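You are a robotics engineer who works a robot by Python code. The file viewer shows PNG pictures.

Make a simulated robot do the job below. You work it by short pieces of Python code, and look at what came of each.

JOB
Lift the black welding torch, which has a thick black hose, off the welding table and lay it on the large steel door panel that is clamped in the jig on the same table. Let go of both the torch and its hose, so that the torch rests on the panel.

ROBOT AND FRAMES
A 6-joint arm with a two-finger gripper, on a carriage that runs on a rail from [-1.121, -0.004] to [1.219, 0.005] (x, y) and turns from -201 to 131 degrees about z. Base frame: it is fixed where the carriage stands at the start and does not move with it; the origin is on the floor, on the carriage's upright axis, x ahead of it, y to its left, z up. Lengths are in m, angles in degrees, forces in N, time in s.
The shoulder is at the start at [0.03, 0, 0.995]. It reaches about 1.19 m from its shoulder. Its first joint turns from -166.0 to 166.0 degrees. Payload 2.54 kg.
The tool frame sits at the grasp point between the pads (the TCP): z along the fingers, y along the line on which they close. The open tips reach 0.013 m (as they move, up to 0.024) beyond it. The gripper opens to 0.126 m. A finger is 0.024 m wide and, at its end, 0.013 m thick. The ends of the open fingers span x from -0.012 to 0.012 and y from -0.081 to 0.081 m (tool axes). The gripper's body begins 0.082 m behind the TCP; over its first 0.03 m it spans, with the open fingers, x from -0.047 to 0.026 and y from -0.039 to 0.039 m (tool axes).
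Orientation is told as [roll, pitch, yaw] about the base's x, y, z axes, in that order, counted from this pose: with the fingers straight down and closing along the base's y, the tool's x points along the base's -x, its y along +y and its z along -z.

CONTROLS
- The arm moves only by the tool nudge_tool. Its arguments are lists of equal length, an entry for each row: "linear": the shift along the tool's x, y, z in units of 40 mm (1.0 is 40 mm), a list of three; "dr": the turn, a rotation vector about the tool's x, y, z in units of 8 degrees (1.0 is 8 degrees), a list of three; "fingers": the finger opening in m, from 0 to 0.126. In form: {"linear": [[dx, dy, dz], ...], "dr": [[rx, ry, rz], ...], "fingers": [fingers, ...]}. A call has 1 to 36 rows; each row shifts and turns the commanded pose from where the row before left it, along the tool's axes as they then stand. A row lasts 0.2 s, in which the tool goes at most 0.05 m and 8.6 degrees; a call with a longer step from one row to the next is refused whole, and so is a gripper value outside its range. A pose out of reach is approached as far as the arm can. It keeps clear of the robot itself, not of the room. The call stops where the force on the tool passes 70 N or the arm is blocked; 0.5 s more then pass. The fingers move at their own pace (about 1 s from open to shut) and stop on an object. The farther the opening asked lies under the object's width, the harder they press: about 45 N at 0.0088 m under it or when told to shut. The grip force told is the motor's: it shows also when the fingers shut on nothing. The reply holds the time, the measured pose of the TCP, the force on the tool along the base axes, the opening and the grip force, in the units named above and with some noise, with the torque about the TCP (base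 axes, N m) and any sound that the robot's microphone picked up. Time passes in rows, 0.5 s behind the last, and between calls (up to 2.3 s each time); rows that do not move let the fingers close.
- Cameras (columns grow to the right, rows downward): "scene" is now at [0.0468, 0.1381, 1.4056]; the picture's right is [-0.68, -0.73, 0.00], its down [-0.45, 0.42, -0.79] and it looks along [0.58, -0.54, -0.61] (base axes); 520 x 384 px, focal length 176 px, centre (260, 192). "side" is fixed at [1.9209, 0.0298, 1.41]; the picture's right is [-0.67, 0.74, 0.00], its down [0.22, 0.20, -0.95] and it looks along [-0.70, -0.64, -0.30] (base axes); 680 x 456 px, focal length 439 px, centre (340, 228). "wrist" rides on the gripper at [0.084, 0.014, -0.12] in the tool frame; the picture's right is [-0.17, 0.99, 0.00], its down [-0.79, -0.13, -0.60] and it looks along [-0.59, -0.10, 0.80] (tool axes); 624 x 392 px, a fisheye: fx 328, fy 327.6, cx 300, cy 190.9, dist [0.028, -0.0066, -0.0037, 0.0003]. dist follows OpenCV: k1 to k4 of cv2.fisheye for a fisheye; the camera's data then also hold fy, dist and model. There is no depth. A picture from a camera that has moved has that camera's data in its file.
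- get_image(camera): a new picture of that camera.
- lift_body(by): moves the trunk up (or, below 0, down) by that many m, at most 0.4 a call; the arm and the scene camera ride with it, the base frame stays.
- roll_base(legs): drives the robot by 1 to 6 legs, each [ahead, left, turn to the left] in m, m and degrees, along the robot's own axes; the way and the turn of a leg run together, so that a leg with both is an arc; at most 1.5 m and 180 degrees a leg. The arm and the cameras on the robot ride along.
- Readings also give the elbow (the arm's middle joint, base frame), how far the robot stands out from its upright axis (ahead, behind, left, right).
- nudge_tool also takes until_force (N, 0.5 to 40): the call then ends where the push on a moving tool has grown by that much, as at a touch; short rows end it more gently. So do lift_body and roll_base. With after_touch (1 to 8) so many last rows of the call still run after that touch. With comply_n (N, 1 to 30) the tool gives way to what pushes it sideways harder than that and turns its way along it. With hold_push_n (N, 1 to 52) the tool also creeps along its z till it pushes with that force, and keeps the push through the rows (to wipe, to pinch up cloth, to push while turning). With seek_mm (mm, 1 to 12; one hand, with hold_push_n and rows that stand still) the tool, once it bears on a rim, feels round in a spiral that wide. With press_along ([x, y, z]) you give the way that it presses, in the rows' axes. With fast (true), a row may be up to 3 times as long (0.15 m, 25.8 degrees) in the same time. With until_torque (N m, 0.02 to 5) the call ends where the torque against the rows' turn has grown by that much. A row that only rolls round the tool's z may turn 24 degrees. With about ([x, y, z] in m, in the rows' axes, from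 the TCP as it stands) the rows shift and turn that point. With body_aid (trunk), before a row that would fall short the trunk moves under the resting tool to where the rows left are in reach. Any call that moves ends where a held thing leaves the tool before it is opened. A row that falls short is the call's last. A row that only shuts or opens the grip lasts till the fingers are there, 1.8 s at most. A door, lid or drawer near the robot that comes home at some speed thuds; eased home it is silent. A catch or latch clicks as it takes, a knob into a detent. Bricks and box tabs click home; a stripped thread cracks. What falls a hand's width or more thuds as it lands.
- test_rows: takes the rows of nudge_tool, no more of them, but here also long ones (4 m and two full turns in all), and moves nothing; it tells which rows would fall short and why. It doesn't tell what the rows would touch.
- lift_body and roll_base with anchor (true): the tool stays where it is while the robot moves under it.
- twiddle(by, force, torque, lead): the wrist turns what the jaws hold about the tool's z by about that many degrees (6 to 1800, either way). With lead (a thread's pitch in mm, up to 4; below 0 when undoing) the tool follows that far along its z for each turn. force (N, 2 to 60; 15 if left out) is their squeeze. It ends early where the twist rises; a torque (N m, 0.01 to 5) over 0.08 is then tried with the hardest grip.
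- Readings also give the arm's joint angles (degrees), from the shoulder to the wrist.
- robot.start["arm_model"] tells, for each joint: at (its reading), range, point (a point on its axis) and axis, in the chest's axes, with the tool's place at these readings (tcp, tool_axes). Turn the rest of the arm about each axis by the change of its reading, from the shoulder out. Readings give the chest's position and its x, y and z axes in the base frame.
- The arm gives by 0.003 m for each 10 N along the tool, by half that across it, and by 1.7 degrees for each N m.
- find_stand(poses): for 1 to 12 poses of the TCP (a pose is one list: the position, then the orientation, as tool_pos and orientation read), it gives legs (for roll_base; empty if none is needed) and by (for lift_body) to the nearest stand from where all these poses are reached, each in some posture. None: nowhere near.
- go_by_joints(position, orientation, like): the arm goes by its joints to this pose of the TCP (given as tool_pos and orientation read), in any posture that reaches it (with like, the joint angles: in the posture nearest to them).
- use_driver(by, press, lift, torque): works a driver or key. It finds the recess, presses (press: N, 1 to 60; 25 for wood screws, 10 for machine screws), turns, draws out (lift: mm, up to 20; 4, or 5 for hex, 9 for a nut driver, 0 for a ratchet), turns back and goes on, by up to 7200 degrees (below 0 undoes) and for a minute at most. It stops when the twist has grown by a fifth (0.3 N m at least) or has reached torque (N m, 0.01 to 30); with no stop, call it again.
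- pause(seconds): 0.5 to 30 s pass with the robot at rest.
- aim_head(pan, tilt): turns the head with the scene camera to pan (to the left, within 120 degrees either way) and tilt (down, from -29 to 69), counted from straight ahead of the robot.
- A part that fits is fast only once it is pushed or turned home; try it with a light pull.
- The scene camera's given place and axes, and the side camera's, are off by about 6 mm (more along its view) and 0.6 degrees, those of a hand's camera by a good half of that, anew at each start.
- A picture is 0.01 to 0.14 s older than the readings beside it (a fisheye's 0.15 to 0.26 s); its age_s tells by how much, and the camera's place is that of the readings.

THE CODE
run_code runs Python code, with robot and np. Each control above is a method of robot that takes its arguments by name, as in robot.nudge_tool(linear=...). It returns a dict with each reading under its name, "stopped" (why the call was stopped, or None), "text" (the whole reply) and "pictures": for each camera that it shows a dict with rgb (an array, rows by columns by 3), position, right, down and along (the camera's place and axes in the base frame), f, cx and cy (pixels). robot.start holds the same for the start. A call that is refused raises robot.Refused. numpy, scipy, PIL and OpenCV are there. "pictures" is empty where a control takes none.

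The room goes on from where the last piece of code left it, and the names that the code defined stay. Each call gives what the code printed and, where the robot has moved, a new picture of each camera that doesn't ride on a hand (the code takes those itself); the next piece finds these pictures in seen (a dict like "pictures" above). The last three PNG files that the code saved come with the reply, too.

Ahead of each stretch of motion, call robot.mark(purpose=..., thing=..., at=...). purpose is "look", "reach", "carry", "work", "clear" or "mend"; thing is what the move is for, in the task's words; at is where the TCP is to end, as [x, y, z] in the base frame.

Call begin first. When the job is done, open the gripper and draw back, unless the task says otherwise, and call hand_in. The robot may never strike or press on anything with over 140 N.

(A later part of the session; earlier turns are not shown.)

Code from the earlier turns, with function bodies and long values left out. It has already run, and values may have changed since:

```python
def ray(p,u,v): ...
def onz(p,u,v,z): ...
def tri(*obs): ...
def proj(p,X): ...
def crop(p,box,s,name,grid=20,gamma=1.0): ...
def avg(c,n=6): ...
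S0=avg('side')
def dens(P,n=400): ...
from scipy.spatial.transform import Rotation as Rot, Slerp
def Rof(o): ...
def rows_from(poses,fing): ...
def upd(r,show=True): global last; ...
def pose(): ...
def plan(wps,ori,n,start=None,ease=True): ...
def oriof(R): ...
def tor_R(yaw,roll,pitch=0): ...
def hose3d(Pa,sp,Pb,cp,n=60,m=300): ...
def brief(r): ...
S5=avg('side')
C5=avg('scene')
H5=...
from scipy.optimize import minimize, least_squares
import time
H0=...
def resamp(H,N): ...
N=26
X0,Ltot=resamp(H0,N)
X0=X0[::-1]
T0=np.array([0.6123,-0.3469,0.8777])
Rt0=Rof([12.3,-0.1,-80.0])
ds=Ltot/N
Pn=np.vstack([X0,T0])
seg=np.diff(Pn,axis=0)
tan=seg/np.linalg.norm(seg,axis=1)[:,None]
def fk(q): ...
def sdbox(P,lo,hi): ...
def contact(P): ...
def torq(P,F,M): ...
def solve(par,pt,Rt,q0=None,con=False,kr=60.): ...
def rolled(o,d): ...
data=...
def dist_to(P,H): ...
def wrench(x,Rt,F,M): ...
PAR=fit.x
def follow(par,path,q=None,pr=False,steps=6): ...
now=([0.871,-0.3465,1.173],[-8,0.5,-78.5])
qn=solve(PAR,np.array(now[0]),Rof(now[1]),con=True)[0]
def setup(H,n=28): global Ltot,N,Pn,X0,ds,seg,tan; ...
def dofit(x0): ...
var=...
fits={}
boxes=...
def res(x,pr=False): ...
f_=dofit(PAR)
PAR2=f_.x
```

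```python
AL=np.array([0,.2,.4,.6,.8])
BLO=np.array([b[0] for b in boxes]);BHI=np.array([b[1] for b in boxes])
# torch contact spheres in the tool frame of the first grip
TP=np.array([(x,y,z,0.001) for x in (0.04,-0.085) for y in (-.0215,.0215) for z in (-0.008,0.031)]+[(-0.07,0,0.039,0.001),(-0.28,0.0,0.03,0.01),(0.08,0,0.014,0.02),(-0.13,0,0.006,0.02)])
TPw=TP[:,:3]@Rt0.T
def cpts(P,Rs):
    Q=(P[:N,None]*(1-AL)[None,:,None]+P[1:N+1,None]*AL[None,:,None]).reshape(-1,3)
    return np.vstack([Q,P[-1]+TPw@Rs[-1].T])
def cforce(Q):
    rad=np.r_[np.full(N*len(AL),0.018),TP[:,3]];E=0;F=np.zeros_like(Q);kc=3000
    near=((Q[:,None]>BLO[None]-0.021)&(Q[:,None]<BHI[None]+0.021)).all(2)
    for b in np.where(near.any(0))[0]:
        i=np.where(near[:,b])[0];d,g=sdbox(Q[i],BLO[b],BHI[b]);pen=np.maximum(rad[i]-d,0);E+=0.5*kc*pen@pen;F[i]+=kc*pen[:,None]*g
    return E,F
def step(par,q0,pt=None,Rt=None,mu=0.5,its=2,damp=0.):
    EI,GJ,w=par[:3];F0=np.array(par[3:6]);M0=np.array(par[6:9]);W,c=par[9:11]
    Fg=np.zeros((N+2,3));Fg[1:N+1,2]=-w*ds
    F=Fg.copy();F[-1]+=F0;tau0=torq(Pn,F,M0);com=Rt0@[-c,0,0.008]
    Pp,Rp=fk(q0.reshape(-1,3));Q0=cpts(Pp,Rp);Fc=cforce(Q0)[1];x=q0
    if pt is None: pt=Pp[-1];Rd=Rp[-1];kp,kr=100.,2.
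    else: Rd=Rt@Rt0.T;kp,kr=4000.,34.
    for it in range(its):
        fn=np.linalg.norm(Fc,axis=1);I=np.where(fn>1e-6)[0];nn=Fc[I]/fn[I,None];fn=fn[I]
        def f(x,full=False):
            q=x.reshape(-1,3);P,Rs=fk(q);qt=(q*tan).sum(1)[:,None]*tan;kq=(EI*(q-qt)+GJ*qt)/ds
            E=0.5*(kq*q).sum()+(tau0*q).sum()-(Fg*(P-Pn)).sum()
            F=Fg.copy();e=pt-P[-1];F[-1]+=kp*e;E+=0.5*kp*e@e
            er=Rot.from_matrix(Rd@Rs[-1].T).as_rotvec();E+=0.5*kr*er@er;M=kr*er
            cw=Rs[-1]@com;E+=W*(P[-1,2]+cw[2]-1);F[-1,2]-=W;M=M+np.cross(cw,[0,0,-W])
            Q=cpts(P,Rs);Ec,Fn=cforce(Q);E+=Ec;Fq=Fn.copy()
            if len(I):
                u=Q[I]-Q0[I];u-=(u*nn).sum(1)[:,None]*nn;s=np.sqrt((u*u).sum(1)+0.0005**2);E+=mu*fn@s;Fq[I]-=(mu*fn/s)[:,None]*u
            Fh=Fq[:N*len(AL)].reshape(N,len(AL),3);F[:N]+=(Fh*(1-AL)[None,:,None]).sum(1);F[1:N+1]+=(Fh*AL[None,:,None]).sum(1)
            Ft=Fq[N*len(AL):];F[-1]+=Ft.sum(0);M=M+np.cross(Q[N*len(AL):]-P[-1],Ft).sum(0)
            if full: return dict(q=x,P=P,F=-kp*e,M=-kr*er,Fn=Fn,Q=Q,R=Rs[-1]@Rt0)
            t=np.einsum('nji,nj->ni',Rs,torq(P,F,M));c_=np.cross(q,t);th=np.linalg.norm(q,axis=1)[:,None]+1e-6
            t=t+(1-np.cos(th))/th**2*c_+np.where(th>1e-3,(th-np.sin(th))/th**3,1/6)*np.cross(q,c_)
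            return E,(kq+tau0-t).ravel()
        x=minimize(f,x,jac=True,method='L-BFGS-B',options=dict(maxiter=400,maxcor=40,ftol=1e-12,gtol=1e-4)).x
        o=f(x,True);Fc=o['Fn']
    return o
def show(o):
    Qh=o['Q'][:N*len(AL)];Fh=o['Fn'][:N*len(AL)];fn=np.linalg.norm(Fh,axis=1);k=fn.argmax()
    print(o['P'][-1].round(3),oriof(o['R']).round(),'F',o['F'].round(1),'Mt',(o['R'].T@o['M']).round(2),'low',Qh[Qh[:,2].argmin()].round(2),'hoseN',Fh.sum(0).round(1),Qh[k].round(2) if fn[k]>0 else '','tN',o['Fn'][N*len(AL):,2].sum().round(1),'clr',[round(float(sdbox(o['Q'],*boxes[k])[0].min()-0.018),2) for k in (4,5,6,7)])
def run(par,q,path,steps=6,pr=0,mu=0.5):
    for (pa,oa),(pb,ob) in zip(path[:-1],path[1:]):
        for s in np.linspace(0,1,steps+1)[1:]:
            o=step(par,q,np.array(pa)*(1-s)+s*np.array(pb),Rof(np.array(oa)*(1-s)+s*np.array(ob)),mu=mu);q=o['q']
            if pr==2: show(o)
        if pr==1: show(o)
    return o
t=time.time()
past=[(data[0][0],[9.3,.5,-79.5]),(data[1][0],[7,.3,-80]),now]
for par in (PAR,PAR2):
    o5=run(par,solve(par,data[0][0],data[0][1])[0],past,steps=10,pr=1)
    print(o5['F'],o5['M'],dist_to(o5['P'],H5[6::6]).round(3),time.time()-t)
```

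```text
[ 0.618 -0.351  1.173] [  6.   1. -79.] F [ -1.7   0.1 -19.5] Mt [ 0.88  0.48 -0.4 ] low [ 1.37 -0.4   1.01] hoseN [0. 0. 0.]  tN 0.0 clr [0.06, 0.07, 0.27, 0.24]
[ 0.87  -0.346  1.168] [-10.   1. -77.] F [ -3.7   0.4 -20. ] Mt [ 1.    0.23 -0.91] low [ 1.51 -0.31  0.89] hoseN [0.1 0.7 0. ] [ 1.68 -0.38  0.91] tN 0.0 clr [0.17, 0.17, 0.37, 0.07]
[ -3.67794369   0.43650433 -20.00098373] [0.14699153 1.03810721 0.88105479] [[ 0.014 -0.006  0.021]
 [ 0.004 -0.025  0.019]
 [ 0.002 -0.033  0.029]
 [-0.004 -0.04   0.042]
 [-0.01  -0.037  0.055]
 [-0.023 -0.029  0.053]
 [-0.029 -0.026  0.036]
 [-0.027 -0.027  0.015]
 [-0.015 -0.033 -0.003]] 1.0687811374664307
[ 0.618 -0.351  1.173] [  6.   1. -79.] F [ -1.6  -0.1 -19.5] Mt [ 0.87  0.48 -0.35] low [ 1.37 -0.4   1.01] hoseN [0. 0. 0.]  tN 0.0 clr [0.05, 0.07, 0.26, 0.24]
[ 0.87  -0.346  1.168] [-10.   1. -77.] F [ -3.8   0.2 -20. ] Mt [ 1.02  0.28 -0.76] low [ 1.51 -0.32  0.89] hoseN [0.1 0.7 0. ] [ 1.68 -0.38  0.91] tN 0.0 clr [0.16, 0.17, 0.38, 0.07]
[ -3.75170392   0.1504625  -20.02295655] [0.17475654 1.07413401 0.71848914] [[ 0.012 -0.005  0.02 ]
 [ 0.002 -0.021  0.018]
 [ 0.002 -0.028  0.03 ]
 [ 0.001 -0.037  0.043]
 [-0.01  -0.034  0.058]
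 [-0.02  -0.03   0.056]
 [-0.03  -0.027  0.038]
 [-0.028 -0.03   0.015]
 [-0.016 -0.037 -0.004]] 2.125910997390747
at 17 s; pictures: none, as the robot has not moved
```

```python
par=(PAR+PAR2)/2
o5=run(par,solve(par,data[0][0],data[0][1])[0],past,steps=10)
def settle(par,q,n=25,mu=0.5):
    for i in range(n): o=step(par,q,mu=mu);q=o['q']
    return o
print('start state settles to');show(settle(par,np.zeros(3*(N+1))))
t=time.time()
for xy,yaw in [((1.06,-0.8),-45),((1.06,-0.88),-40),((1.12,-0.8),-40),((1.08,-0.72),-45)]:
    print('--',xy,yaw)
    path=[now,([0.87,-0.42,1.38],[-30,0,-62]),([0.92,xy[1],1.38],[-30,0,yaw-5]),([*xy,1.2],[-18,0,yaw]),([*xy,0.952],[10,0,yaw])]
    o=run(par,o5['q'],path,steps=8,pr=1)
    show(settle(par,o['q']))
print(time.time()-t)
```

```text
start state settles to
[ 0.613 -0.347  0.874] [ 14.  -2. -77.] F [ 0. -0.  0.] Mt [-0.  0. -0.] low [ 0.75 -0.17  0.84] hoseN [0. 0. 0.]  tN 17.5 clr [0.07, 0.07, 0.27, 0.21]
-- (1.06, -0.8) -45
[ 0.869 -0.42   1.375] [-30.   0. -62.] F [ -2.6  -1.4 -19.7] Mt [ 0.29  0.1  -0.21] low [ 1.47 -0.38  0.96] hoseN [0. 0. 0.]  tN 0.0 clr [0.08, 0.1, 0.34, 0.26]
[ 0.919 -0.8    1.375] [-31.  -0. -48.] F [ -2.1  -0.4 -19.7] Mt [ 0.41 -0.58 -0.96] low [ 1.46 -0.49  0.94] hoseN [-0.3  0.   0.4] [ 1.59 -0.49  0.96] tN 0.0 clr [0.09, 0.03, 0.31, 0.08]
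[ 1.054 -0.804  1.199] [-22.   4. -35.] F [-25.7 -14.8  -5.1] Mt [ 2.54 -0.02 -6.23] low [ 1.32 -0.5   0.93] hoseN [ -0.2 -13.2  26.9] [ 1.6  -0.49  0.96] tN 0.0 clr [0.07, -0.0, 0.31, 0.02]
[ 1.056 -0.803  0.952] [ 13.   0. -40.] F [-15.5 -10.5   0.9] Mt [-1.48  0.9  -3.02] low [ 1.76 -0.42  0.92] hoseN [ 2.4 -0.9 23.3] [ 1.17 -0.52  0.94] tN 4.5 clr [0.07, -0.0, 0.38, 0.05]
[ 1.051 -0.81   0.948] [ 20.  -1. -32.] F [-0. -0. -0.] Mt [-0.    0.   -0.01] low [ 1.73 -0.39  0.93] hoseN [ 0.7 -0.9 13.8] [ 1.39 -0.45  0.96] tN 12.8 clr [0.07, -0.0, 0.35, 0.05]
-- (1.06, -0.88) -40
[ 0.869 -0.42   1.375] [-30.   0. -62.] F [ -2.6  -1.4 -19.7] Mt [ 0.29  0.1  -0.21] low [ 1.47 -0.38  0.96] hoseN [0. 0. 0.]  tN 0.0 clr [0.08, 0.1, 0.34, 0.26]
[ 0.919 -0.88   1.375] [-31.  -0. -43.] F [ -2.1  -1.  -19.4] Mt [ 0.52 -0.63 -0.86] low [ 1.44 -0.57  0.94] hoseN [-0.4  0.   0.6] [ 1.59 -0.56  0.96] tN 0.0 clr [0.17, 0.1, 0.24, 0.11]
[ 1.056 -0.882  1.197] [-20.   2. -33.] F [-16.5  -7.1 -11.7] Mt [ 1.18 -0.25 -4.46] low [ 1.31 -0.5   0.93] hoseN [-1.7  0.  21. ] [ 1.6  -0.5   0.96] tN 0.0 clr [0.09, 0.02, 0.3, 0.08]
[ 1.056 -0.881  0.952] [ 13.   1. -33.] F [-15.2  -5.4   1.1] Mt [-1.68  1.19 -4.26] low [ 1.   -0.65  0.93] hoseN [ 0.   0.6 20.9] [ 1.35 -0.45  0.96] tN 4.9 clr [0.07, 0.0, 0.38, 0.08]
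[ 1.052 -0.878  0.948] [ 20.  -1. -18.] F [-0.  0. -0.] Mt [ 0.    0.   -0.01] low [ 0.93 -0.73  0.93] hoseN [-0.   0.3 12.4] [ 1.31 -0.45  0.96] tN 12.3 clr [0.06, -0.0, 0.33, 0.08]
-- (1.12, -0.8) -40
[ 0.869 -0.42   1.375] [-30.   0. -62.] F [ -2.6  -1.4 -19.7] Mt [ 0.29  0.1  -0.21] low [ 1.47 -0.38  0.96] hoseN [0. 0. 0.]  tN 0.0 clr [0.08, 0.1, 0.34, 0.26]
[ 0.92  -0.8    1.375] [-31.  -0. -44.] F [ -1.6  -0.8 -19.8] Mt [ 0.45 -0.53 -0.66] low [ 1.45 -0.51  0.94] hoseN [0.  0.  0.3] [ 1.6  -0.5   0.96] tN 0.0 clr [0.1, 0.04, 0.29, 0.08]
[ 1.113 -0.805  1.2  ] [-22.   5. -28.] F [-28.2 -20.   -1. ] Mt [ 2.92  0.4  -7.48] low [ 1.32 -0.5   0.93] hoseN [  0.7 -17.   30.7] [ 1.6  -0.49  0.96] tN 0.0 clr [0.07, -0.0, 0.3, 0.04]
[ 1.117 -0.803  0.952] [ 13.   0. -36.] F [-11.4 -10.   -1.1] Mt [-1.93  0.73 -2.51] low [ 1.7  -0.34  0.91] hoseN [ 3.  -7.2 16.6] [ 1.27 -0.47  0.96] tN 3.5 clr [0.06, -0.0, 0.31, 0.1]
[ 1.116 -0.806  0.948] [ 23.  -0. -29.] F [ 0. -0. -0.] Mt [ 0.    0.   -0.01] low [ 1.68 -0.34  0.91] hoseN [ 0.9 -1.8 13.1] [ 1.31 -0.45  0.96] tN 11.6 clr [0.06, -0.0, 0.28, 0.09]
-- (1.08, -0.72) -45
[ 0.869 -0.42   1.375] [-30.   0. -62.] F [ -2.6  -1.4 -19.7] Mt [ 0.29  0.1  -0.21] low [ 1.47 -0.38  0.96] hoseN [0. 0. 0.]  tN 0.0 clr [0.08, 0.1, 0.34, 0.26]
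[ 0.92  -0.718  1.375] [-29.   1. -48.] F [ -1.4   6.2 -21.3] Mt [-0.46 -0.07 -1.17] low [ 1.44 -0.35  0.98] hoseN [-3.2  7.6  0. ] [ 1.13 -0.39  1.05] tN 0.0 clr [-0.0, 0.04, 0.39, 0.11]
[ 1.077 -0.719  1.196] [-18.   2. -40.] F [-10.3   4.5 -16.1] Mt [ 0.11  0.31 -3.02] low [ 1.41 -0.29  0.9 ] hoseN [-5.   8.9  0. ] [ 1.14 -0.39  0.99] tN 0.0 clr [-0.0, -0.0, 0.36, 0.05]
[ 1.075 -0.721  0.957] [ 15.   2. -39.] F [-21.3  -4.8  21.8] Mt [-2.66  2.03 -3.3 ] low [ 1.55 -0.26  0.9 ] hoseN [-3.   3.6 31.6] [ 1.05 -0.46  0.96] tN 12.4 clr [-0.0, 0.0, 0.34, 0.03]
[ 1.055 -0.695  0.957] [ 24.   2. -30.] F [ 0.  0. -0.] Mt [-0.  0. -0.] low [ 1.56 -0.28  0.9 ] hoseN [ 4.   3.3 15.8] [ 1.04 -0.45  0.96] tN 6.2 clr [-0.0, 0.0, 0.33, -0.0]
24.60076093673706
at 17 s; pictures: none, as the robot has not moved
```

```python
def runfree(par,o,pts,steps=8,pr=1,mu=0.5,gain=(0.3,0.15,0.2),pitch=False):
    out=[]
    for pb in pts:
        pa=o['P'][-1]+[0,0,0.005]
        for s in np.linspace(0,1,steps+1)[1:]:
            p=pa*(1-s)+s*np.array(pb);q=o['q'];R=o['R']
            for k in range(3):
                o=step(par,q,p,R,mu=mu)
                R=o['R']@Rot.from_rotvec(np.clip((o['R'].T@o['M'])*gain,-.12,.12)*0.6).as_matrix()
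                if not pitch:
                    e=oriof(R);e[1]=np.clip(e[1],-10,10)*min(1,(p[2]-0.95)/0.15);R=Rof(e)
            out.append(o)
            if pr==2: show(o)
        if pr==1: show(o)
    return o,out
t=time.time()
for pts in ([[0.87,-0.42,1.42],[0.92,-0.8,1.45],[1.1,-0.84,1.42],[1.1,-0.84,1.2],[1.1,-0.84,0.955]],
            [[0.87,-0.42,1.38],[0.92,-0.85,1.38],[1.1,-0.85,1.2],[1.1,-0.85,0.955]],
            [[1.1,-0.35,1.25],[1.3,-0.45,1.25],[1.3,-0.75,1.2],[1.28,-0.8,0.955]],
            [[1.05,-0.35,1.3],[1.15,-0.5,1.3],[1.15,-0.8,1.22],[1.12,-0.85,0.955]]):
    print('--')
    o,_=runfree(par,o5,pts,steps=6)
    show(settle(par,o['q'],10));print(o['P'][::-2].round(2).tolist()[:10])
print(time.time()-t)
```

```text
--
[ 0.869 -0.42   1.415] [-35.   6. -61.] F [ -2.4  -1.5 -19.5] Mt [ 0.01 -0.03 -0.  ] low [ 1.52 -0.39  0.98] hoseN [0. 0. 0.]  tN 0.0 clr [0.08, 0.11, 0.33, 0.28]
[ 0.92  -0.801  1.445] [-46.  -5. -30.] F [ -0.6  -2.5 -19.5] Mt [ 0.03 -0.33 -0.09] low [ 1.41 -0.62  0.96] hoseN [0. 0. 0.]  tN 0.0 clr [0.18, 0.11, 0.2, 0.11]
[ 1.1   -0.841  1.416] [-63.   2.   9.] F [ -1.3  -4.4 -17.5] Mt [ 0.02 -0.25 -0.  ] low [ 1.46 -0.64  0.93] hoseN [-1.2  0.   3.3] [ 1.59 -0.6   0.96] tN 0.0 clr [0.27, 0.2, 0.2, 0.24]
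[ 1.098 -0.843  1.198] [-53.  11.  32.] F [ -6.4 -11.2  -6.6] Mt [-0.03  0.34 -0.53] low [ 1.29 -0.66  0.93] hoseN [-0.2  0.  19.5] [ 1.6  -0.57  0.96] tN 0.0 clr [0.23, 0.17, 0.23, 0.22]
[ 1.099 -0.843  0.953] [14.  0. 37.] F [ -2.1 -11.   -8. ] Mt [-0.02  0.14  0.34] low [ 0.92 -0.77  0.93] hoseN [ -0.8 -12.   21.3] [ 1.6  -0.49  0.96] tN 1.2 clr [0.08, 0.01, 0.31, 0.08]
[ 1.056 -0.911  0.948] [17. -1. 10.] F [-0.1 -0.1 -0. ] Mt [ 0.   -0.    0.01] low [ 0.91 -0.76  0.92] hoseN [-1.2 -6.4 18.6] [ 1.6  -0.49  0.96] tN 11.0 clr [0.09, 0.02, 0.3, 0.08]
[[1.1, -0.84, 0.95], [0.96, -0.9, 0.94], [0.92, -0.77, 0.93], [1.0, -0.64, 0.93], [1.12, -0.56, 0.93], [1.26, -0.51, 0.93], [1.41, -0.49, 0.93], [1.56, -0.49, 0.95], [1.7, -0.49, 0.99], [1.82, -0.5, 1.08]]
--
[ 0.869 -0.42   1.375] [-33.   5. -60.] F [ -2.3  -1.5 -19.5] Mt [ 0.01 -0.05 -0.01] low [ 1.46 -0.37  0.97] hoseN [0. 0. 0.]  tN 0.0 clr [0.09, 0.1, 0.34, 0.26]
[ 0.92  -0.851  1.375] [-45.  -8. -25.] F [ -0.2  -2.4 -19.3] Mt [ 0.03 -0.33 -0.1 ] low [ 1.43 -0.63  0.94] hoseN [0. 0. 0.]  tN 0.0 clr [0.21, 0.14, 0.19, 0.12]
[ 1.099 -0.852  1.197] [-42.  10.  26.] F [ -4.1  -8.7 -10.9] Mt [ 0.04 -0.09 -0.17] low [ 1.33 -0.57  0.93] hoseN [ 0.   0.  13.1] [ 1.33 -0.57  0.93] tN 0.0 clr [0.17, 0.1, 0.29, 0.17]
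[ 1.099 -0.853  0.953] [15.  0. 35.] F [ -3.1 -11.   -9.4] Mt [0.15 0.16 0.14] low [ 0.92 -0.77  0.93] hoseN [ -2.9 -10.6  17.4] [ 1.6  -0.49  0.96] tN 1.0 clr [0.08, 0.01, 0.3, 0.07]
[ 1.055 -0.914  0.948] [17. -1. 12.] F [-0.1 -0.1 -0. ] Mt [ 0.   -0.    0.01] low [ 0.9  -0.77  0.92] hoseN [-1.  -6.1 16.2] [ 1.6  -0.49  0.96] tN 11.2 clr [0.08, 0.02, 0.3, 0.08]
[[1.1, -0.85, 0.95], [0.96, -0.91, 0.94], [0.92, -0.77, 0.93], [0.99, -0.65, 0.93], [1.11, -0.56, 0.93], [1.25, -0.51, 0.93], [1.4, -0.49, 0.93], [1.55, -0.49, 0.95], [1.69, -0.49, 0.99], [1.8, -0.5, 1.08]]
--
[ 1.099 -0.351  1.245] [-41.  -3. -48.] F [ -2.3  -2.2 -20. ] Mt [ 0.05 -0.28 -0.07] low [ 1.6  -0.27  0.86] hoseN [0. 0. 0.]  tN 0.0 clr [0.09, 0.18, 0.45, 0.26]
[ 1.299 -0.449  1.245] [-51.  -6. -13.] F [ -3.5   4.5 -19.6] Mt [-0.6   0.45  0.14] low [ 1.62 -0.27  0.83] hoseN [1.7 6.3 1.6] [ 1.17 -0.38  1.1 ] tN 0.0 clr [-0.0, 0.06, 0.31, 0.26]
[ 1.3   -0.749  1.196] [-19. -10.   2.] F [ -0.9   3.9 -17.7] Mt [-0.01 -0.08  0.  ] low [ 1.54 -0.3   0.9 ] hoseN [0.  3.8 6.2] [ 1.32 -0.44  0.96] tN 0.0 clr [0.1, 0.06, 0.13, 0.23]
[ 1.28  -0.8    0.952] [23.  0.  0.] F [  0.2   0.6 -11.3] Mt [0.17 0.03 0.45] low [ 1.61 -0.28  0.92] hoseN [ 0.   0.8 12.6] [ 1.31 -0.45  0.96] tN 0.0 clr [0.09, 0.04, 0.08, 0.2]
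[ 1.279 -0.801  0.948] [23. -0.  0.] F [-0. -0. -0.] Mt [ 0.  0. -0.] low [ 1.61 -0.28  0.92] hoseN [ 0.   0.1 13.3] [ 1.28 -0.47  0.96] tN 10.6 clr [0.08, 0.04, 0.08, 0.2]
[[1.28, -0.8, 0.95], [1.13, -0.77, 0.94], [1.15, -0.62, 0.95], [1.24, -0.51, 0.96], [1.35, -0.41, 0.96], [1.47, -0.33, 0.94], [1.61, -0.28, 0.92], [1.76, -0.26, 0.93], [1.89, -0.28, 0.99], [1.97, -0.33, 1.11]]
--
[ 1.049 -0.351  1.295] [-40.   0. -53.] F [ -2.5  -2.  -19.9] Mt [ 0.04 -0.2  -0.05] low [ 1.54 -0.28  0.89] hoseN [0. 0. 0.]  tN 0.0 clr [0.14, 0.18, 0.45, 0.25]
[ 1.15  -0.5    1.295] [-50.  -7. -23.] F [ -1.4  -0.2 -21.4] Mt [-0.27 -0.14  0.04] low [ 1.57 -0.34  0.86] hoseN [-0.1  3.   0. ] [ 1.14 -0.38  1.03] tN 0.0 clr [-0.0, 0.01, 0.36, 0.16]
[ 1.15  -0.8    1.216] [-20.  -9.  -3.] F [ -0.4   1.9 -17.8] Mt [-0.02 -0.1  -0.08] low [ 1.49 -0.34  0.92] hoseN [0.  2.5 5.7] [ 1.27 -0.45  0.96] tN 0.0 clr [0.05, 0.0, 0.24, 0.12]
[ 1.12  -0.851  0.952] [20. -0. -4.] F [  1.   -2.5 -12.6] Mt [ 0.06 -0.12  0.28] low [ 0.98 -0.73  0.94] hoseN [ 6.6 -4.8  7.2] [ 1.17 -0.52  0.96] tN 0.0 clr [0.05, -0.0, 0.23, 0.1]
[ 1.12  -0.854  0.948] [20. -1. -5.] F [-0. -0.  0.] Mt [ 0. -0.  0.] low [ 0.98 -0.73  0.93] hoseN [ 5.3 -3.4 12. ] [ 1.17 -0.52  0.96] tN 12.0 clr [0.06, -0.0, 0.23, 0.1]
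[[1.12, -0.85, 0.95], [0.98, -0.81, 0.94], [1.01, -0.67, 0.94], [1.11, -0.56, 0.96], [1.23, -0.48, 0.96], [1.36, -0.4, 0.95], [1.5, -0.35, 0.94], [1.65, -0.33, 0.95], [1.78, -0.34, 1.0], [1.88, -0.38, 1.1]]
34.02755856513977
at 17 s; pictures: none, as the robot has not moved
```

```python
t=time.time()
for pts in ([[0.87,-0.38,1.36],[1.32,-0.38,1.36],[1.31,-0.62,1.32],[1.24,-0.82,1.12],[1.22,-0.84,0.955]],
            [[0.85,-0.38,1.30],[1.35,-0.38,1.30],[1.33,-0.62,1.27],[1.25,-0.82,1.1],[1.22,-0.84,0.955]]):
    print('--')
    o,_=runfree(par,o5,pts,steps=5,pr=2)
    show(settle(par,o['q'],10));print(o['P'][::-2].round(2).tolist()[:10])
print(time.time()-t)
```

```text
43   1.347] [-63.  -9. -19.] F [ -1.1  -3.5 -20.2] Mt [ 0.13 -0.61 -0.09] low [ 1.7  -0.37  0.86] hoseN [0.  0.  0.4] [ 1.7  -0.37  0.86] tN 0.0 clr [0.05, 0.13, 0.37, 0.31]
[ 1.316 -0.477  1.339] [-59. -10. -10.] F [ -0.4  -2.3 -20.5] Mt [ 0.   -0.47 -0.08] low [ 1.7  -0.34  0.86] hoseN [0.  1.5 0.4] [ 1.48 -0.38  0.92] tN 0.0 clr [0.04, 0.12, 0.37, 0.28]
[ 1.314 -0.525  1.331] [-55. -10.  -4.] F [ -0.   -1.4 -20.6] Mt [ 0.04 -0.41 -0.03] low [ 1.69 -0.33  0.87] hoseN [0.  2.3 1.1] [ 1.47 -0.38  0.92] tN 0.0 clr [0.05, 0.11, 0.35, 0.26]
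[ 1.312 -0.572  1.323] [-50. -10.   1.] F [  0.2  -0.6 -20.4] Mt [ 0.02 -0.37  0.02] low [ 1.67 -0.31  0.88] hoseN [0.  2.6 2.2] [ 1.47 -0.38  0.92] tN 0.0 clr [0.08, 0.11, 0.33, 0.26]
[ 1.31  -0.62   1.315] [-46. -10.   6.] F [  0.3  -0.  -19.9] Mt [ 0.01 -0.36  0.05] low [ 1.65 -0.31  0.89] hoseN [0.  2.7 3.3] [ 1.46 -0.38  0.92] tN 0.0 clr [0.11, 0.1, 0.31, 0.25]
[ 1.296 -0.66   1.275] [-40. -11.   6.] F [  0.9   0.4 -18.6] Mt [ 0.02 -0.37  0.19] low [ 1.65 -0.31  0.9 ] hoseN [0.  2.9 5.1] [ 1.46 -0.39  0.93] tN 0.0 clr [0.11, 0.08, 0.26, 0.23]
[ 1.282 -0.7    1.236] [-30. -11.   2.] F [  0.9   0.2 -17. ] Mt [ 0.17 -0.29  0.1 ] low [ 1.65 -0.31  0.9 ] hoseN [0.  3.4 6.4] [ 1.46 -0.39  0.93] tN 0.0 clr [0.11, 0.07, 0.2, 0.21]
[ 1.268 -0.74   1.196] [-20. -10.  -3.] F [  0.7   0.7 -16.1] Mt [ 0.23 -0.17  0.01] low [ 1.64 -0.31  0.89] hoseN [0.  3.8 7.1] [ 1.35 -0.44  0.96] tN 0.0 clr [0.1, 0.06, 0.15, 0.2]
[ 1.254 -0.779  1.156] [-11. -10.  -8.] F [  0.9   2.5 -15.7] Mt [ 0.13 -0.08  0.07] low [ 1.63 -0.31  0.9 ] hoseN [0.  3.8 8.3] [ 1.34 -0.45  0.96] tN 0.0 clr [0.1, 0.06, 0.12, 0.2]
[ 1.24  -0.819  1.116] [ -3. -10.  -9.] F [  0.5   3.1 -15.1] Mt [ 0.08 -0.04 -0.02] low [ 1.61 -0.31  0.91] hoseN [0.  2.9 9.5] [ 1.34 -0.45  0.96] tN 0.0 clr [0.1, 0.05, 0.12, 0.2]
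[ 1.236 -0.823  1.085] [ 0. -8. -9.] F [  0.5   2.3 -13.7] Mt [-0.08 -0.02  0.05] low [ 1.61 -0.31  0.91] hoseN [ 0.   2.5 11. ] [ 1.33 -0.45  0.96] tN 0.0 clr [0.1, 0.05, 0.12, 0.19]
[ 1.232 -0.827  1.051] [  6.  -4. -10.] F [  0.2   1.4 -13.2] Mt [ 0.01 -0.05  0.01] low [ 1.61 -0.32  0.91] hoseN [ 0.   2.3 11.4] [ 1.33 -0.45  0.96] tN 0.0 clr [0.1, 0.05, 0.13, 0.19]
[ 1.228 -0.831  1.018] [ 11.  -1. -10.] F [  0.3   1.4 -12.7] Mt [-0.01 -0.07  0.07] low [ 1.68 -0.31  0.91] hoseN [ 0.   1.8 11.9] [ 1.33 -0.45  0.96] tN 0.0 clr [0.1, 0.04, 0.13, 0.18]
[ 1.224 -0.835  0.985] [ 16.  -0. -11.] F [  0.4   1.5 -12.2] Mt [ 0.01 -0.06  0.15] low [ 1.68 -0.3   0.92] hoseN [ 0.   0.9 12.3] [ 1.33 -0.45  0.96] tN 0.0 clr [0.09, 0.04, 0.14, 0.18]
[ 1.22  -0.84   0.952] [ 22.   0. -12.] F [  0.2   1.5 -11.7] Mt [0.02 0.03 0.11] low [ 1.68 -0.3   0.92] hoseN [ 0.   0.1 12.8] [ 1.33 -0.45  0.96] tN 0.0 clr [0.09, 0.04, 0.14, 0.18]
[ 1.219 -0.839  0.948] [ 22.  -1. -11.] F [-0.  0. -0.] Mt [ 0.  0. -0.] low [ 1.67 -0.3   0.92] hoseN [ 0.   0.3 13.1] [ 1.32 -0.45  0.96] tN 11.4 clr [0.09, 0.04, 0.14, 0.18]
[[1.22, -0.84, 0.95], [1.08, -0.78, 0.94], [1.12, -0.64, 0.94], [1.22, -0.53, 0.96], [1.34, -0.44, 0.96], [1.47, -0.37, 0.94], [1.6, -0.32, 0.92], [1.75, -0.3, 0.93], [1.89, -0.31, 0.98], [1.98, -0.35, 1.1]]
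--
[ 0.865 -0.353  1.194] [-20.   5. -69.] F [ -2.5  -0.8 -19.4] Mt [ 0.2  -0.03 -0.21] low [ 1.47 -0.31  0.9 ] hoseN [0. 0. 0.]  tN 0.0 clr [0.16, 0.16, 0.35, 0.07]
[ 0.861 -0.36   1.219] [-24.   6. -66.] F [ -2.3  -1.  -19.3] Mt [ 0.01 -0.08 -0.1 ] low [ 1.45 -0.31  0.92] hoseN [0. 0. 0.]  tN 0.0 clr [0.15, 0.15, 0.36, 0.1]
[ 0.857 -0.367  1.244] [-25.   6. -64.] F [ -2.2  -1.1 -19.3] Mt [ 0.01 -0.06 -0.06] low [ 1.43 -0.31  0.93] hoseN [0. 0. 0.]  tN 0.0 clr [0.15, 0.15, 0.36, 0.12]
[ 0.853 -0.374  1.27 ] [-26.   5. -63.] F [ -2.2  -1.2 -19.3] Mt [ 0.01 -0.05 -0.03] low [ 1.49 -0.34  0.94] hoseN [0. 0. 0.]  tN 0.0 clr [0.14, 0.14, 0.35, 0.15]
[ 0.849 -0.38   1.295] [-27.   5. -62.] F [ -2.2  -1.3 -19.4] Mt [ 0.01 -0.03 -0.01] low [ 1.48 -0.34  0.95] hoseN [0. 0. 0.]  tN 0.0 clr [0.13, 0.13, 0.35, 0.17]
[ 0.949 -0.381  1.295] [-33.   5. -60.] F [ -2.6  -1.5 -19.6] Mt [ 0.04 -0.16 -0.05] low [ 1.55 -0.33  0.91] hoseN [0. 0. 0.]  tN 0.0 clr [0.15, 0.15, 0.39, 0.2]
[ 1.049 -0.381  1.295] [-39.   3. -55.] F [ -2.6  -1.9 -19.8] Mt [ 0.07 -0.3  -0.07] low [ 1.54 -0.3   0.88] hoseN [0. 0. 0.]  tN 0.0 clr [0.14, 0.15, 0.43, 0.24]
[ 1.149 -0.381  1.295] [-46.  -1. -48.] F [ -2.4  -2.4 -20. ] Mt [ 0.08 -0.46 -0.09] low [ 1.61 -0.3   0.86] hoseN [0. 0. 0.]  tN 0.0 clr [0.14, 0.15, 0.41, 0.3]
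[ 1.249 -0.381  1.295] [-52.  -3. -37.] F [ -2.3  -2.6 -20.1] Mt [ 0.1  -0.61 -0.15] low [ 1.68 -0.28  0.85] hoseN [0.  0.4 0.3] [ 1.69 -0.29  0.85] tN 0.0 clr [0.11, 0.15, 0.35, 0.33]
[ 1.35  -0.381  1.295] [-58.  -6. -24.] F [ -2.   -2.7 -20.2] Mt [ 0.05 -0.68 -0.19] low [ 1.68 -0.28  0.84] hoseN [0.  0.8 0.2] [ 1.65 -0.28  0.85] tN 0.0 clr [0.1, 0.15, 0.35, 0.36]
[ 1.345 -0.429  1.289] [-56.  -9. -13.] F [ -1.   -2.3 -20.6] Mt [ 0.04 -0.58 -0.14] low [ 1.67 -0.28  0.85] hoseN [0.  0.8 1. ] [ 1.62 -0.29  0.85] tN 0.0 clr [0.05, 0.12, 0.35, 0.31]
[ 1.342 -0.477  1.283] [-55. -10.  -4.] F [ -0.3  -2.1 -20.2] Mt [ 0.08 -0.55 -0.06] low [ 1.66 -0.29  0.85] hoseN [0.  0.8 1.9] [ 1.65 -0.29  0.86] tN 0.0 clr [0.04, 0.11, 0.35, 0.28]
[ 1.338 -0.524  1.277] [-53. -10.   2.] F [  0.1  -0.6 -19.8] Mt [-0.13 -0.37  0.08] low [ 1.64 -0.3   0.86] hoseN [0.  2.1 2.9] [ 1.42 -0.38  0.93] tN 0.0 clr [0.07, 0.1, 0.33, 0.27]
[ 1.334 -0.572  1.271] [-45. -11.   4.] F [  0.3  -0.  -19.8] Mt [ 0.1  -0.32  0.12] low [ 1.63 -0.3   0.86] hoseN [0.  2.9 2.8] [ 1.42 -0.39  0.93] tN 0.0 clr [0.08, 0.09, 0.3, 0.26]
[ 1.33  -0.62   1.265] [-41. -11.   6.] F [  0.2   0.8 -19.2] Mt [-0.01 -0.32  0.11] low [ 1.6  -0.3   0.88] hoseN [0.  2.9 4.2] [ 1.42 -0.39  0.93] tN 0.0 clr [0.1, 0.09, 0.27, 0.25]
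[ 1.314 -0.66   1.232] [-33. -11.   3.] F [  0.7   1.3 -18.2] Mt [ 0.06 -0.34  0.17] low [ 1.6  -0.3   0.88] hoseN [0.  3.4 5.4] [ 1.42 -0.39  0.93] tN 0.0 clr [0.1, 0.07, 0.21, 0.23]
[ 1.298 -0.7    1.198] [-23. -10.  -3.] F [  0.7   1.4 -17.3] Mt [ 0.24 -0.25  0.04] low [ 1.67 -0.29  0.88] hoseN [0.  3.6 6.1] [ 1.43 -0.38  0.92] tN 0.0 clr [0.1, 0.06, 0.15, 0.22]
[ 1.282 -0.739  1.164] [-14. -10.  -8.] F [  0.6   3.1 -16.5] Mt [ 0.17 -0.09  0.02] low [ 1.66 -0.29  0.88] hoseN [0.  4.1 7.4] [ 1.33 -0.44  0.96] tN 0.0 clr [0.1, 0.05, 0.11, 0.21]
[ 1.266 -0.779  1.13 ] [ -6. -10. -11.] F [  0.3   3.9 -15.6] Mt [ 0.13  0.02 -0.05] low [ 1.64 -0.29  0.89] hoseN [0.  3.6 8.7] [ 1.33 -0.44  0.96] tN 0.0 clr [0.1, 0.05, 0.1, 0.2]
[ 1.25  -0.819  1.096] [ 0. -8. -9.] F [  0.1   3.6 -14.6] Mt [ 0.04  0.01 -0.06] low [ 1.61 -0.3   0.91] hoseN [0.  2.5 9.8] [ 1.32 -0.45  0.96] tN 0.0 clr [0.1, 0.05, 0.11, 0.2]
[ 1.244 -0.822  1.069] [ 3. -5. -9.] F [  0.4   3.3 -13.6] Mt [-0.1  -0.04  0.06] low [ 1.61 -0.3   0.91] hoseN [ 0.   2.5 11. ] [ 1.32 -0.45  0.96] tN 0.0 clr [0.1, 0.05, 0.11, 0.2]
[ 1.238 -0.827  1.04 ] [  8.  -2. -10.] F [  0.3   2.8 -13.2] Mt [-0.02 -0.07  0.06] low [ 1.61 -0.3   0.91] hoseN [ 0.   2.3 11.3] [ 1.32 -0.45  0.96] tN 0.0 clr [0.09, 0.04, 0.12, 0.19]
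[ 1.232 -0.831  1.01 ] [ 12.  -0. -11.] F [  0.3   2.7 -12.6] Mt [-0.04 -0.06  0.09] low [ 1.68 -0.29  0.91] hoseN [ 0.   1.8 11.9] [ 1.32 -0.45  0.96] tN 0.0 clr [0.09, 0.04, 0.13, 0.18]
[ 1.226 -0.835  0.981] [ 17.   0. -12.] F [  0.2   2.5 -12.1] Mt [-0.02  0.    0.06] low [ 1.68 -0.29  0.92] hoseN [ 0.   1.  12.4] [ 1.32 -0.45  0.96] tN 0.0 clr [0.09, 0.04, 0.14, 0.18]
[ 1.22  -0.839  0.952] [ 22.   0. -14.] F [  0.    2.6 -11.5] Mt [-0.02  0.09  0.03] low [ 1.68 -0.29  0.92] hoseN [ 0.   0.4 13. ] [ 1.32 -0.45  0.96] tN 0.0 clr [0.09, 0.04, 0.15, 0.18]
[ 1.219 -0.838  0.948] [ 22.  -1. -12.] F [-0.  0. -0.] Mt [ 0.    0.   -0.01] low [ 1.67 -0.29  0.92] hoseN [ 0.   0.6 13.3] [ 1.31 -0.45  0.96] tN 11.2 clr [0.09, 0.04, 0.14, 0.17]
[[1.22, -0.84, 0.95], [1.08, -0.77, 0.94], [1.12, -0.63, 0.94], [1.23, -0.53, 0.96], [1.34, -0.43, 0.96], [1.47, -0.36, 0.94], [1.6, -0.3, 0.92], [1.75, -0.29, 0.93], [1.88, -0.3, 0.99], [1.97, -0.34, 1.1]]
13.873115301132202
at 17 s; pictures: none, as the robot has not moved
```

```python
path=[now,([0.87,-0.38,1.33],[-38,0,-46]),([1.34,-0.38,1.33],[-38,0,-46]),([1.335,-0.56,1.29],[-38,-8,-10]),([1.28,-0.76,1.15],[-12,-8,-10]),([1.24,-0.82,1.02],[3,-2,-12]),([1.235,-0.825,0.952],[10,0,-12])]
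for nm,H,pp,mu in (('base',H0,par,0.5),('base',H0,par,0.9),('c',var['c'],fits['c'],0.5)):
    print('--',nm,mu);setup(H,28)
    o=run(pp,solve(pp,data[0][0],data[0][1])[0],past,steps=6,mu=mu)
    o=run(pp,o['q'],path[:3],steps=6,pr=1,mu=mu)
    o=run(pp,o['q'],path[2:4],steps=4,pr=2,mu=mu)
    o=run(pp,o['q'],path[3:],steps=6,pr=1,mu=mu)
    show(settle(pp,o['q'],10,mu=mu))
setup(H0,28)
```

```text
-- base 0.5
[ 0.87  -0.381  1.325] [-37.  -0. -46.] F [ -1.3  -2.2 -19.3] Mt [-0.39  0.05  0.28] low [ 1.38 -0.29  0.96] hoseN [0. 0. 0.]  tN 0.0 clr [0.13, 0.13, 0.38, 0.23]
[ 1.339 -0.381  1.325] [-40.  -1. -45.] F [ -3.2  -2.3 -21.1] Mt [ 1.08 -0.74 -0.34] low [ 1.77 -0.28  0.86] hoseN [0. 0. 0.]  tN 0.0 clr [0.2, 0.25, 0.31, 0.44]
[ 1.338 -0.426  1.315] [-40.  -3. -36.] F [ -2.8  -2.7 -21.1] Mt [ 1.12 -0.72 -0.35] low [ 1.76 -0.29  0.85] hoseN [0. 0. 0.] [ 1.76 -0.29  0.85] tN 0.0 clr [0.13, 0.2, 0.29, 0.38]
[ 1.337 -0.471  1.305] [-40.  -5. -27.] F [ -2.3  -2.7 -21. ] Mt [ 1.08 -0.69 -0.37] low [ 1.75 -0.29  0.85] hoseN [0.  0.3 0.4] [ 1.75 -0.29  0.85] tN 0.0 clr [0.08, 0.15, 0.28, 0.33]
[ 1.336 -0.516  1.295] [-40.  -7. -18.] F [ -1.5  -2.7 -20.9] Mt [ 1.04 -0.66 -0.32] low [ 1.74 -0.3   0.86] hoseN [0.  0.1 0.9] [ 1.74 -0.3   0.86] tN 0.0 clr [0.05, 0.13, 0.27, 0.29]
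[ 1.335 -0.561  1.285] [-40.  -8.  -9.] F [ -1.2  -2.8 -20.5] Mt [ 1.04 -0.56 -0.33] low [ 1.64 -0.32  0.86] hoseN [0.  0.  1.4] [ 1.64 -0.32  0.86] tN 0.0 clr [0.06, 0.11, 0.26, 0.27]
[ 1.28  -0.759  1.146] [-12.  -8. -10.] F [  0.1   5.  -15.4] Mt [-0.29  0.03  0.01] low [ 1.65 -0.29  0.88] hoseN [0.  4.1 9.1] [ 1.33 -0.44  0.96] tN 0.0 clr [0.1, 0.05, 0.09, 0.21]
[ 1.24  -0.819  1.018] [  5.  -2. -13.] F [ 1.5  5.7 -9.1] Mt [-1.31  0.17  0.35] low [ 1.62 -0.29  0.92] hoseN [ 0.   2.3 15.8] [ 1.32 -0.44  0.96] tN 0.0 clr [0.09, 0.04, 0.12, 0.19]
[ 1.235 -0.824  0.952] [ 13.   0. -12.] F [ 1.7  3.5 -1.1] Mt [-2.05  0.12  0.18] low [ 1.68 -0.28  0.93] hoseN [ 0.  -1.5 20.7] [ 1.28 -0.48  0.96] tN 2.2 clr [0.09, 0.04, 0.13, 0.19]
[ 1.233 -0.828  0.948] [ 23.  -0. -12.] F [-0.  0. -0.] Mt [ 0.    0.   -0.01] low [ 1.68 -0.29  0.92] hoseN [ 0.   0.8 13.4] [ 1.31 -0.45  0.96] tN 11.0 clr [0.09, 0.04, 0.13, 0.18]
-- base 0.9
[ 0.87  -0.381  1.325] [-37.  -0. -46.] F [ -1.3  -2.2 -19.3] Mt [-0.39  0.05  0.28] low [ 1.38 -0.29  0.96] hoseN [0. 0. 0.]  tN 0.0 clr [0.13, 0.13, 0.38, 0.23]
[ 1.339 -0.381  1.325] [-40.  -1. -45.] F [ -3.2  -2.3 -21.1] Mt [ 1.08 -0.74 -0.34] low [ 1.77 -0.28  0.86] hoseN [0. 0. 0.]  tN 0.0 clr [0.2, 0.25, 0.31, 0.44]
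[ 1.338 -0.426  1.315] [-40.  -3. -36.] F [ -2.8  -2.7 -21.1] Mt [ 1.12 -0.72 -0.35] low [ 1.76 -0.29  0.85] hoseN [0. 0. 0.] [ 1.76 -0.29  0.85] tN 0.0 clr [0.13, 0.2, 0.29, 0.38]
[ 1.337 -0.471  1.305] [-40.  -5. -27.] F [ -2.1  -2.6 -21.1] Mt [ 1.07 -0.7  -0.33] low [ 1.75 -0.29  0.86] hoseN [0.  0.2 0.4] [ 1.75 -0.29  0.86] tN 0.0 clr [0.08, 0.16, 0.28, 0.33]
[ 1.336 -0.516  1.295] [-40.  -7. -18.] F [ -1.1  -2.5 -21.2] Mt [ 1.01 -0.69 -0.23] low [ 1.74 -0.3   0.86] hoseN [0.  0.1 0.5] [ 1.74 -0.3   0.86] tN 0.0 clr [0.05, 0.13, 0.27, 0.29]
[ 1.335 -0.561  1.285] [-40.  -9.  -9.] F [ -0.6  -2.4 -21. ] Mt [ 1.   -0.61 -0.21] low [ 1.65 -0.32  0.86] hoseN [0.  0.  0.8] [ 1.65 -0.32  0.86] tN 0.0 clr [0.06, 0.11, 0.26, 0.27]
[ 1.281 -0.758  1.146] [-11.  -9. -11.] F [  3.3   8.2 -17. ] Mt [-0.32 -0.24  0.74] low [ 1.66 -0.29  0.88] hoseN [0.  4.8 9.3] [ 1.34 -0.44  0.96] tN 0.0 clr [0.11, 0.06, 0.09, 0.22]
[ 1.242 -0.817  1.018] [  5.  -2. -14.] F [ 6.4 11.1 -9.6] Mt [-1.42 -0.16  1.45] low [ 1.64 -0.29  0.91] hoseN [ 0.   2.5 16.1] [ 1.34 -0.44  0.96] tN 0.0 clr [0.1, 0.05, 0.12, 0.2]
[ 1.237 -0.823  0.952] [ 14.   0. -14.] F [ 6.6  8.9 -1.8] Mt [-2.12 -0.15  1.26] low [ 1.71 -0.28  0.92] hoseN [ 0.  -1.6 20.2] [ 1.34 -0.45  0.96] tN 1.7 clr [0.1, 0.05, 0.13, 0.19]
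[ 1.236 -0.825  0.948] [ 23.  -0. -16.] F [-0.  0. -0.] Mt [ 0.  0. -0.] low [ 1.71 -0.29  0.92] hoseN [ 0.   1.  13.9] [ 1.33 -0.45  0.96] tN 10.8 clr [0.1, 0.05, 0.13, 0.19]
-- c 0.5
[ 0.87  -0.381  1.325] [-37.  -0. -47.] F [ -1.  -2. -19.] Mt [-0.69  0.23  0.34] low [ 1.42 -0.3   0.98] hoseN [0. 0. 0.]  tN 0.0 clr [0.13, 0.13, 0.39, 0.23]
[ 1.339 -0.38   1.325] [-39.   1. -45.] F [ -4.6  -1.4 -20.5] Mt [ 0.7   0.04 -0.51] low [ 1.8  -0.25  0.86] hoseN [0. 0. 0.]  tN 0.0 clr [0.21, 0.27, 0.31, 0.44]
[ 1.338 -0.425  1.315] [-39.  -1. -36.] F [ -4.4  -1.8 -20.6] Mt [ 0.67  0.09 -0.51] low [ 1.79 -0.26  0.86] hoseN [0. 0. 0.]  tN 0.0 clr [0.15, 0.21, 0.29, 0.39]
[ 1.336 -0.471  1.305] [-39.  -3. -27.] F [ -4.1  -2.1 -20.7] Mt [ 0.64  0.14 -0.51] low [ 1.77 -0.26  0.86] hoseN [0. 0. 0.]  tN 0.0 clr [0.09, 0.17, 0.27, 0.34]
[ 1.335 -0.516  1.295] [-39.  -5. -19.] F [ -3.7  -2.4 -20.8] Mt [ 0.61  0.2  -0.49] low [ 1.67 -0.27  0.86] hoseN [0. 0. 0.]  tN 0.0 clr [0.05, 0.13, 0.26, 0.3]
[ 1.334 -0.561  1.285] [-39.  -7. -10.] F [ -3.4  -2.7 -20.9] Mt [ 0.59  0.26 -0.46] low [ 1.65 -0.28  0.87] hoseN [0. 0. 0.]  tN 0.0 clr [0.05, 0.11, 0.26, 0.27]
[ 1.28  -0.759  1.146] [-12.  -7. -10.] F [ -1.9   3.7 -17.6] Mt [-0.17  0.37 -0.26] low [ 1.58 -0.28  0.9 ] hoseN [0.  3.3 5.5] [ 1.31 -0.44  0.96] tN 0.0 clr [0.08, 0.04, 0.09, 0.21]
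[ 1.24  -0.819  1.017] [  5.  -1. -12.] F [ -0.3   4.2 -10.3] Mt [-1.33  0.47  0.01] low [ 1.55 -0.29  0.94] hoseN [ 0.   0.6 13.1] [ 1.29 -0.45  0.96] tN 0.0 clr [0.08, 0.03, 0.12, 0.18]
[ 1.235 -0.824  0.952] [ 14.   0. -12.] F [ 0.1  2.3 -1.9] Mt [-2.16  0.2  -0.16] low [ 1.11 -0.67  0.93] hoseN [ 0.  -2.1 18.2] [ 1.28 -0.47  0.96] tN 2.8 clr [0.08, 0.03, 0.13, 0.18]
[ 1.232 -0.829  0.948] [ 22.  -0. -10.] F [-0.  0. -0.] Mt [ 0.    0.   -0.01] low [ 1.09 -0.76  0.93] hoseN [ 0.  -0.1 10.9] [ 1.27 -0.47  0.96] tN 12.3 clr [0.08, 0.03, 0.12, 0.18]
at 17 s; pictures: none, as the robot has not moved
```

```python
robot.mark(purpose='carry',thing='black welding torch',at=[0.88,-0.38,1.33])
rows=rows_from(plan([[0.88,-0.38,1.33]],[-21,0,-47],12),0.0)
t=robot.test_rows(**rows)['text'];print(t)
if 'every row' in t:
    r=brief(robot.nudge_tool(**rows))
    print('Mt',pose()[1].T@np.array(r['moment']))
W6=avg('wrist');S6=avg('side');C6=avg('scene')
crop(W6,(0,0,624,392),2,'c.png',gamma=0.8)
crop(S6,(380,40,640,240),5,'b.png',gamma=0.8)
```

```text
every row is in reach
{'stopped': None, 'clock': 19.9, 'tool_pos': [0.8797, -0.3797, 1.3307], 'orientation': [-19.8, -1.6, -48.8], 'ft_force': [-1.8, -0.2, -18.1], 'moment': [0.01, -0.46, -0.69], 'grip_width': 0.043, 'grasp_force': 45.4, 'robot x, y, heading': [0.444, 0.0014, 0.6], 'joint angles': [35.6, 6.5, 0.0, 95.0, -19.6, 93.0, 13.4], 'elbow': [0.5132, -0.0315, 1.587]}
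Mt [-0.33329431 -0.04103097  0.75830822]
at 20 s; pictures: scene, side, c.png, b.png
```

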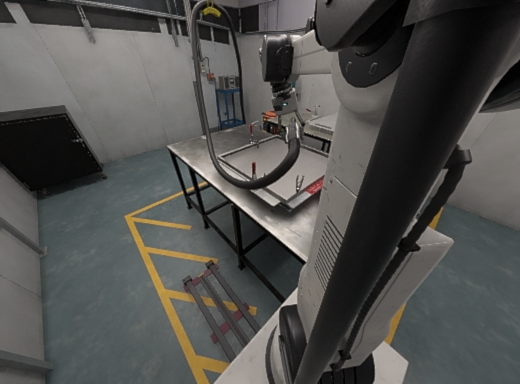

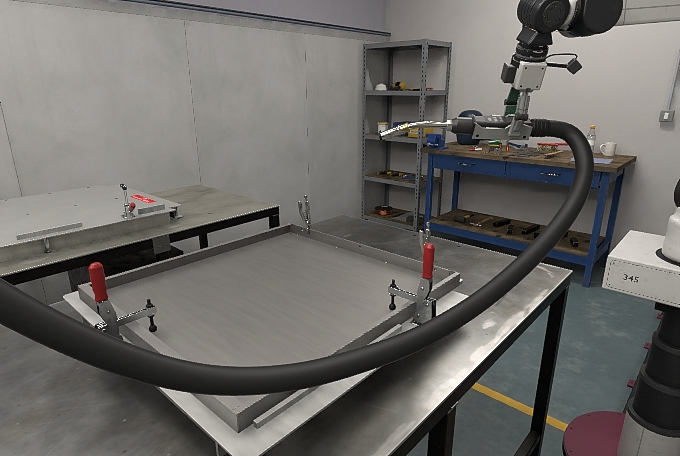

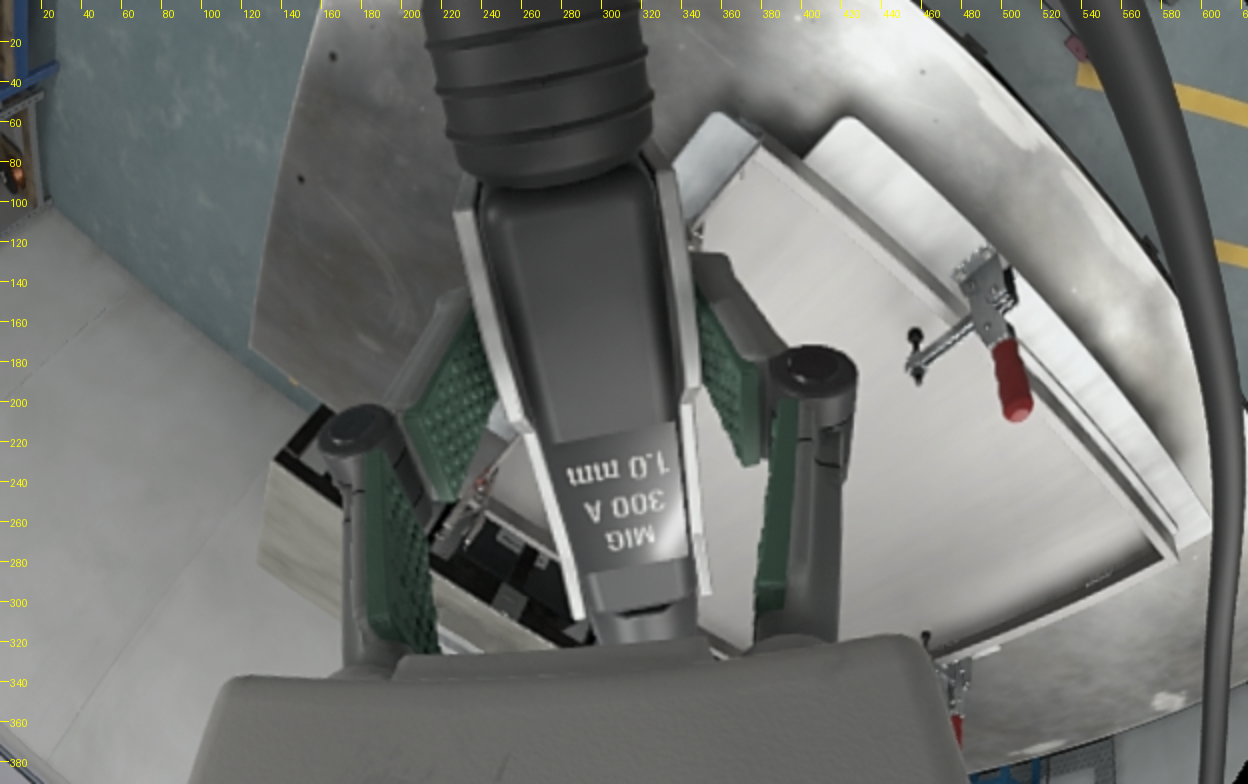

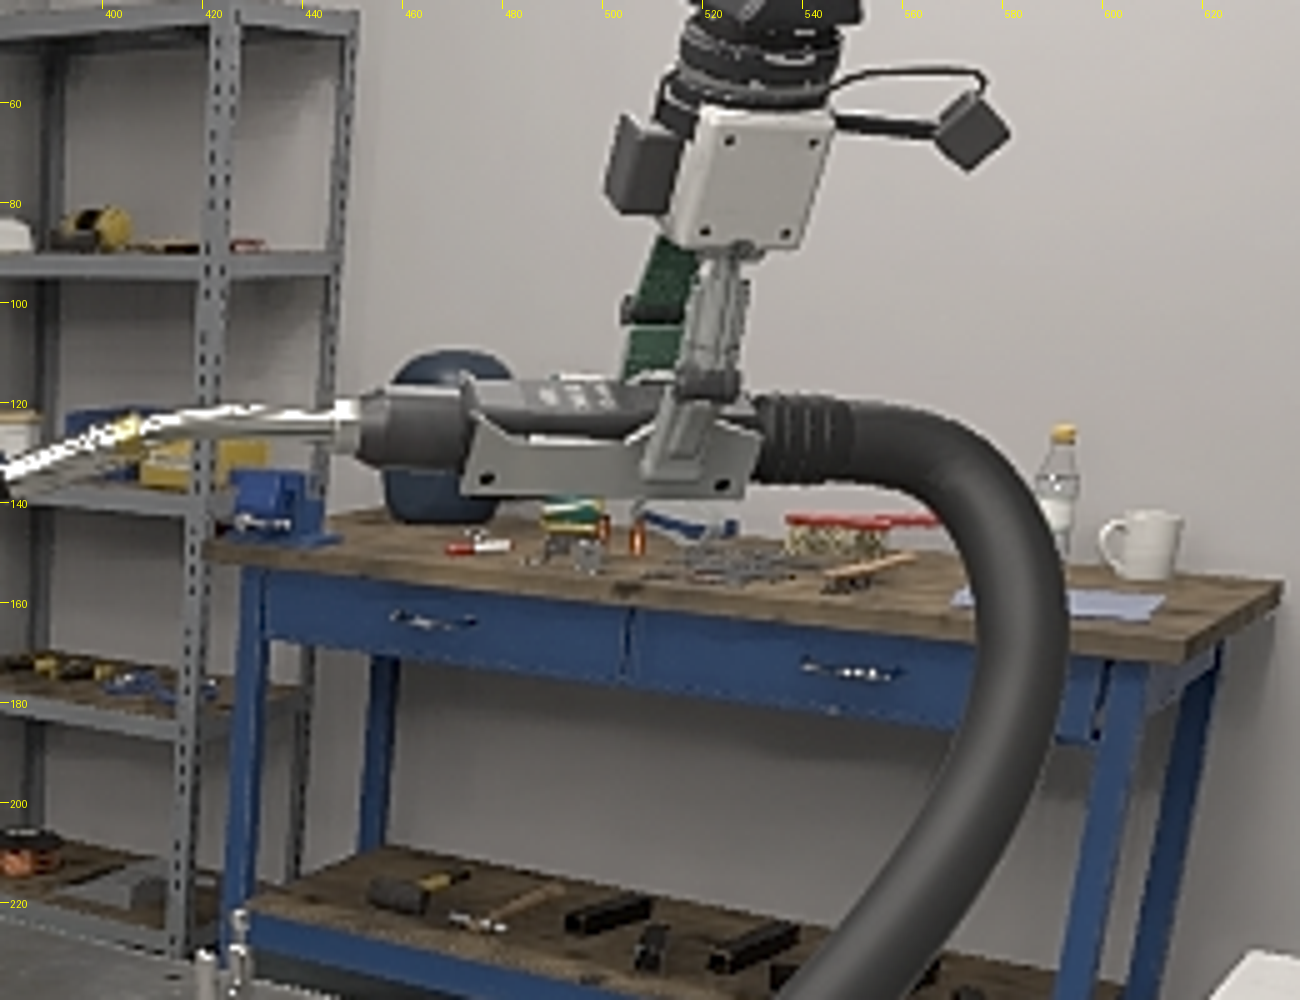

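```python
crop(C6,(150,0,330,220),5,'a.png',gamma=0.7)
crop(S6,(0,50,680,456),2,'b.png',gamma=0.8)
print(ray(C5,209,10),ray(C6,211,10))
```

```text
(array([0.4918, 0.1394, 1.5551]), array([ 0.84917621, -0.50924637,  0.13988533])) (array([0.4919, 0.1392, 1.5552]), array([ 0.84520061, -0.51577253,  0.14005227]))
at 20 s; pictures: a.png, b.png
```

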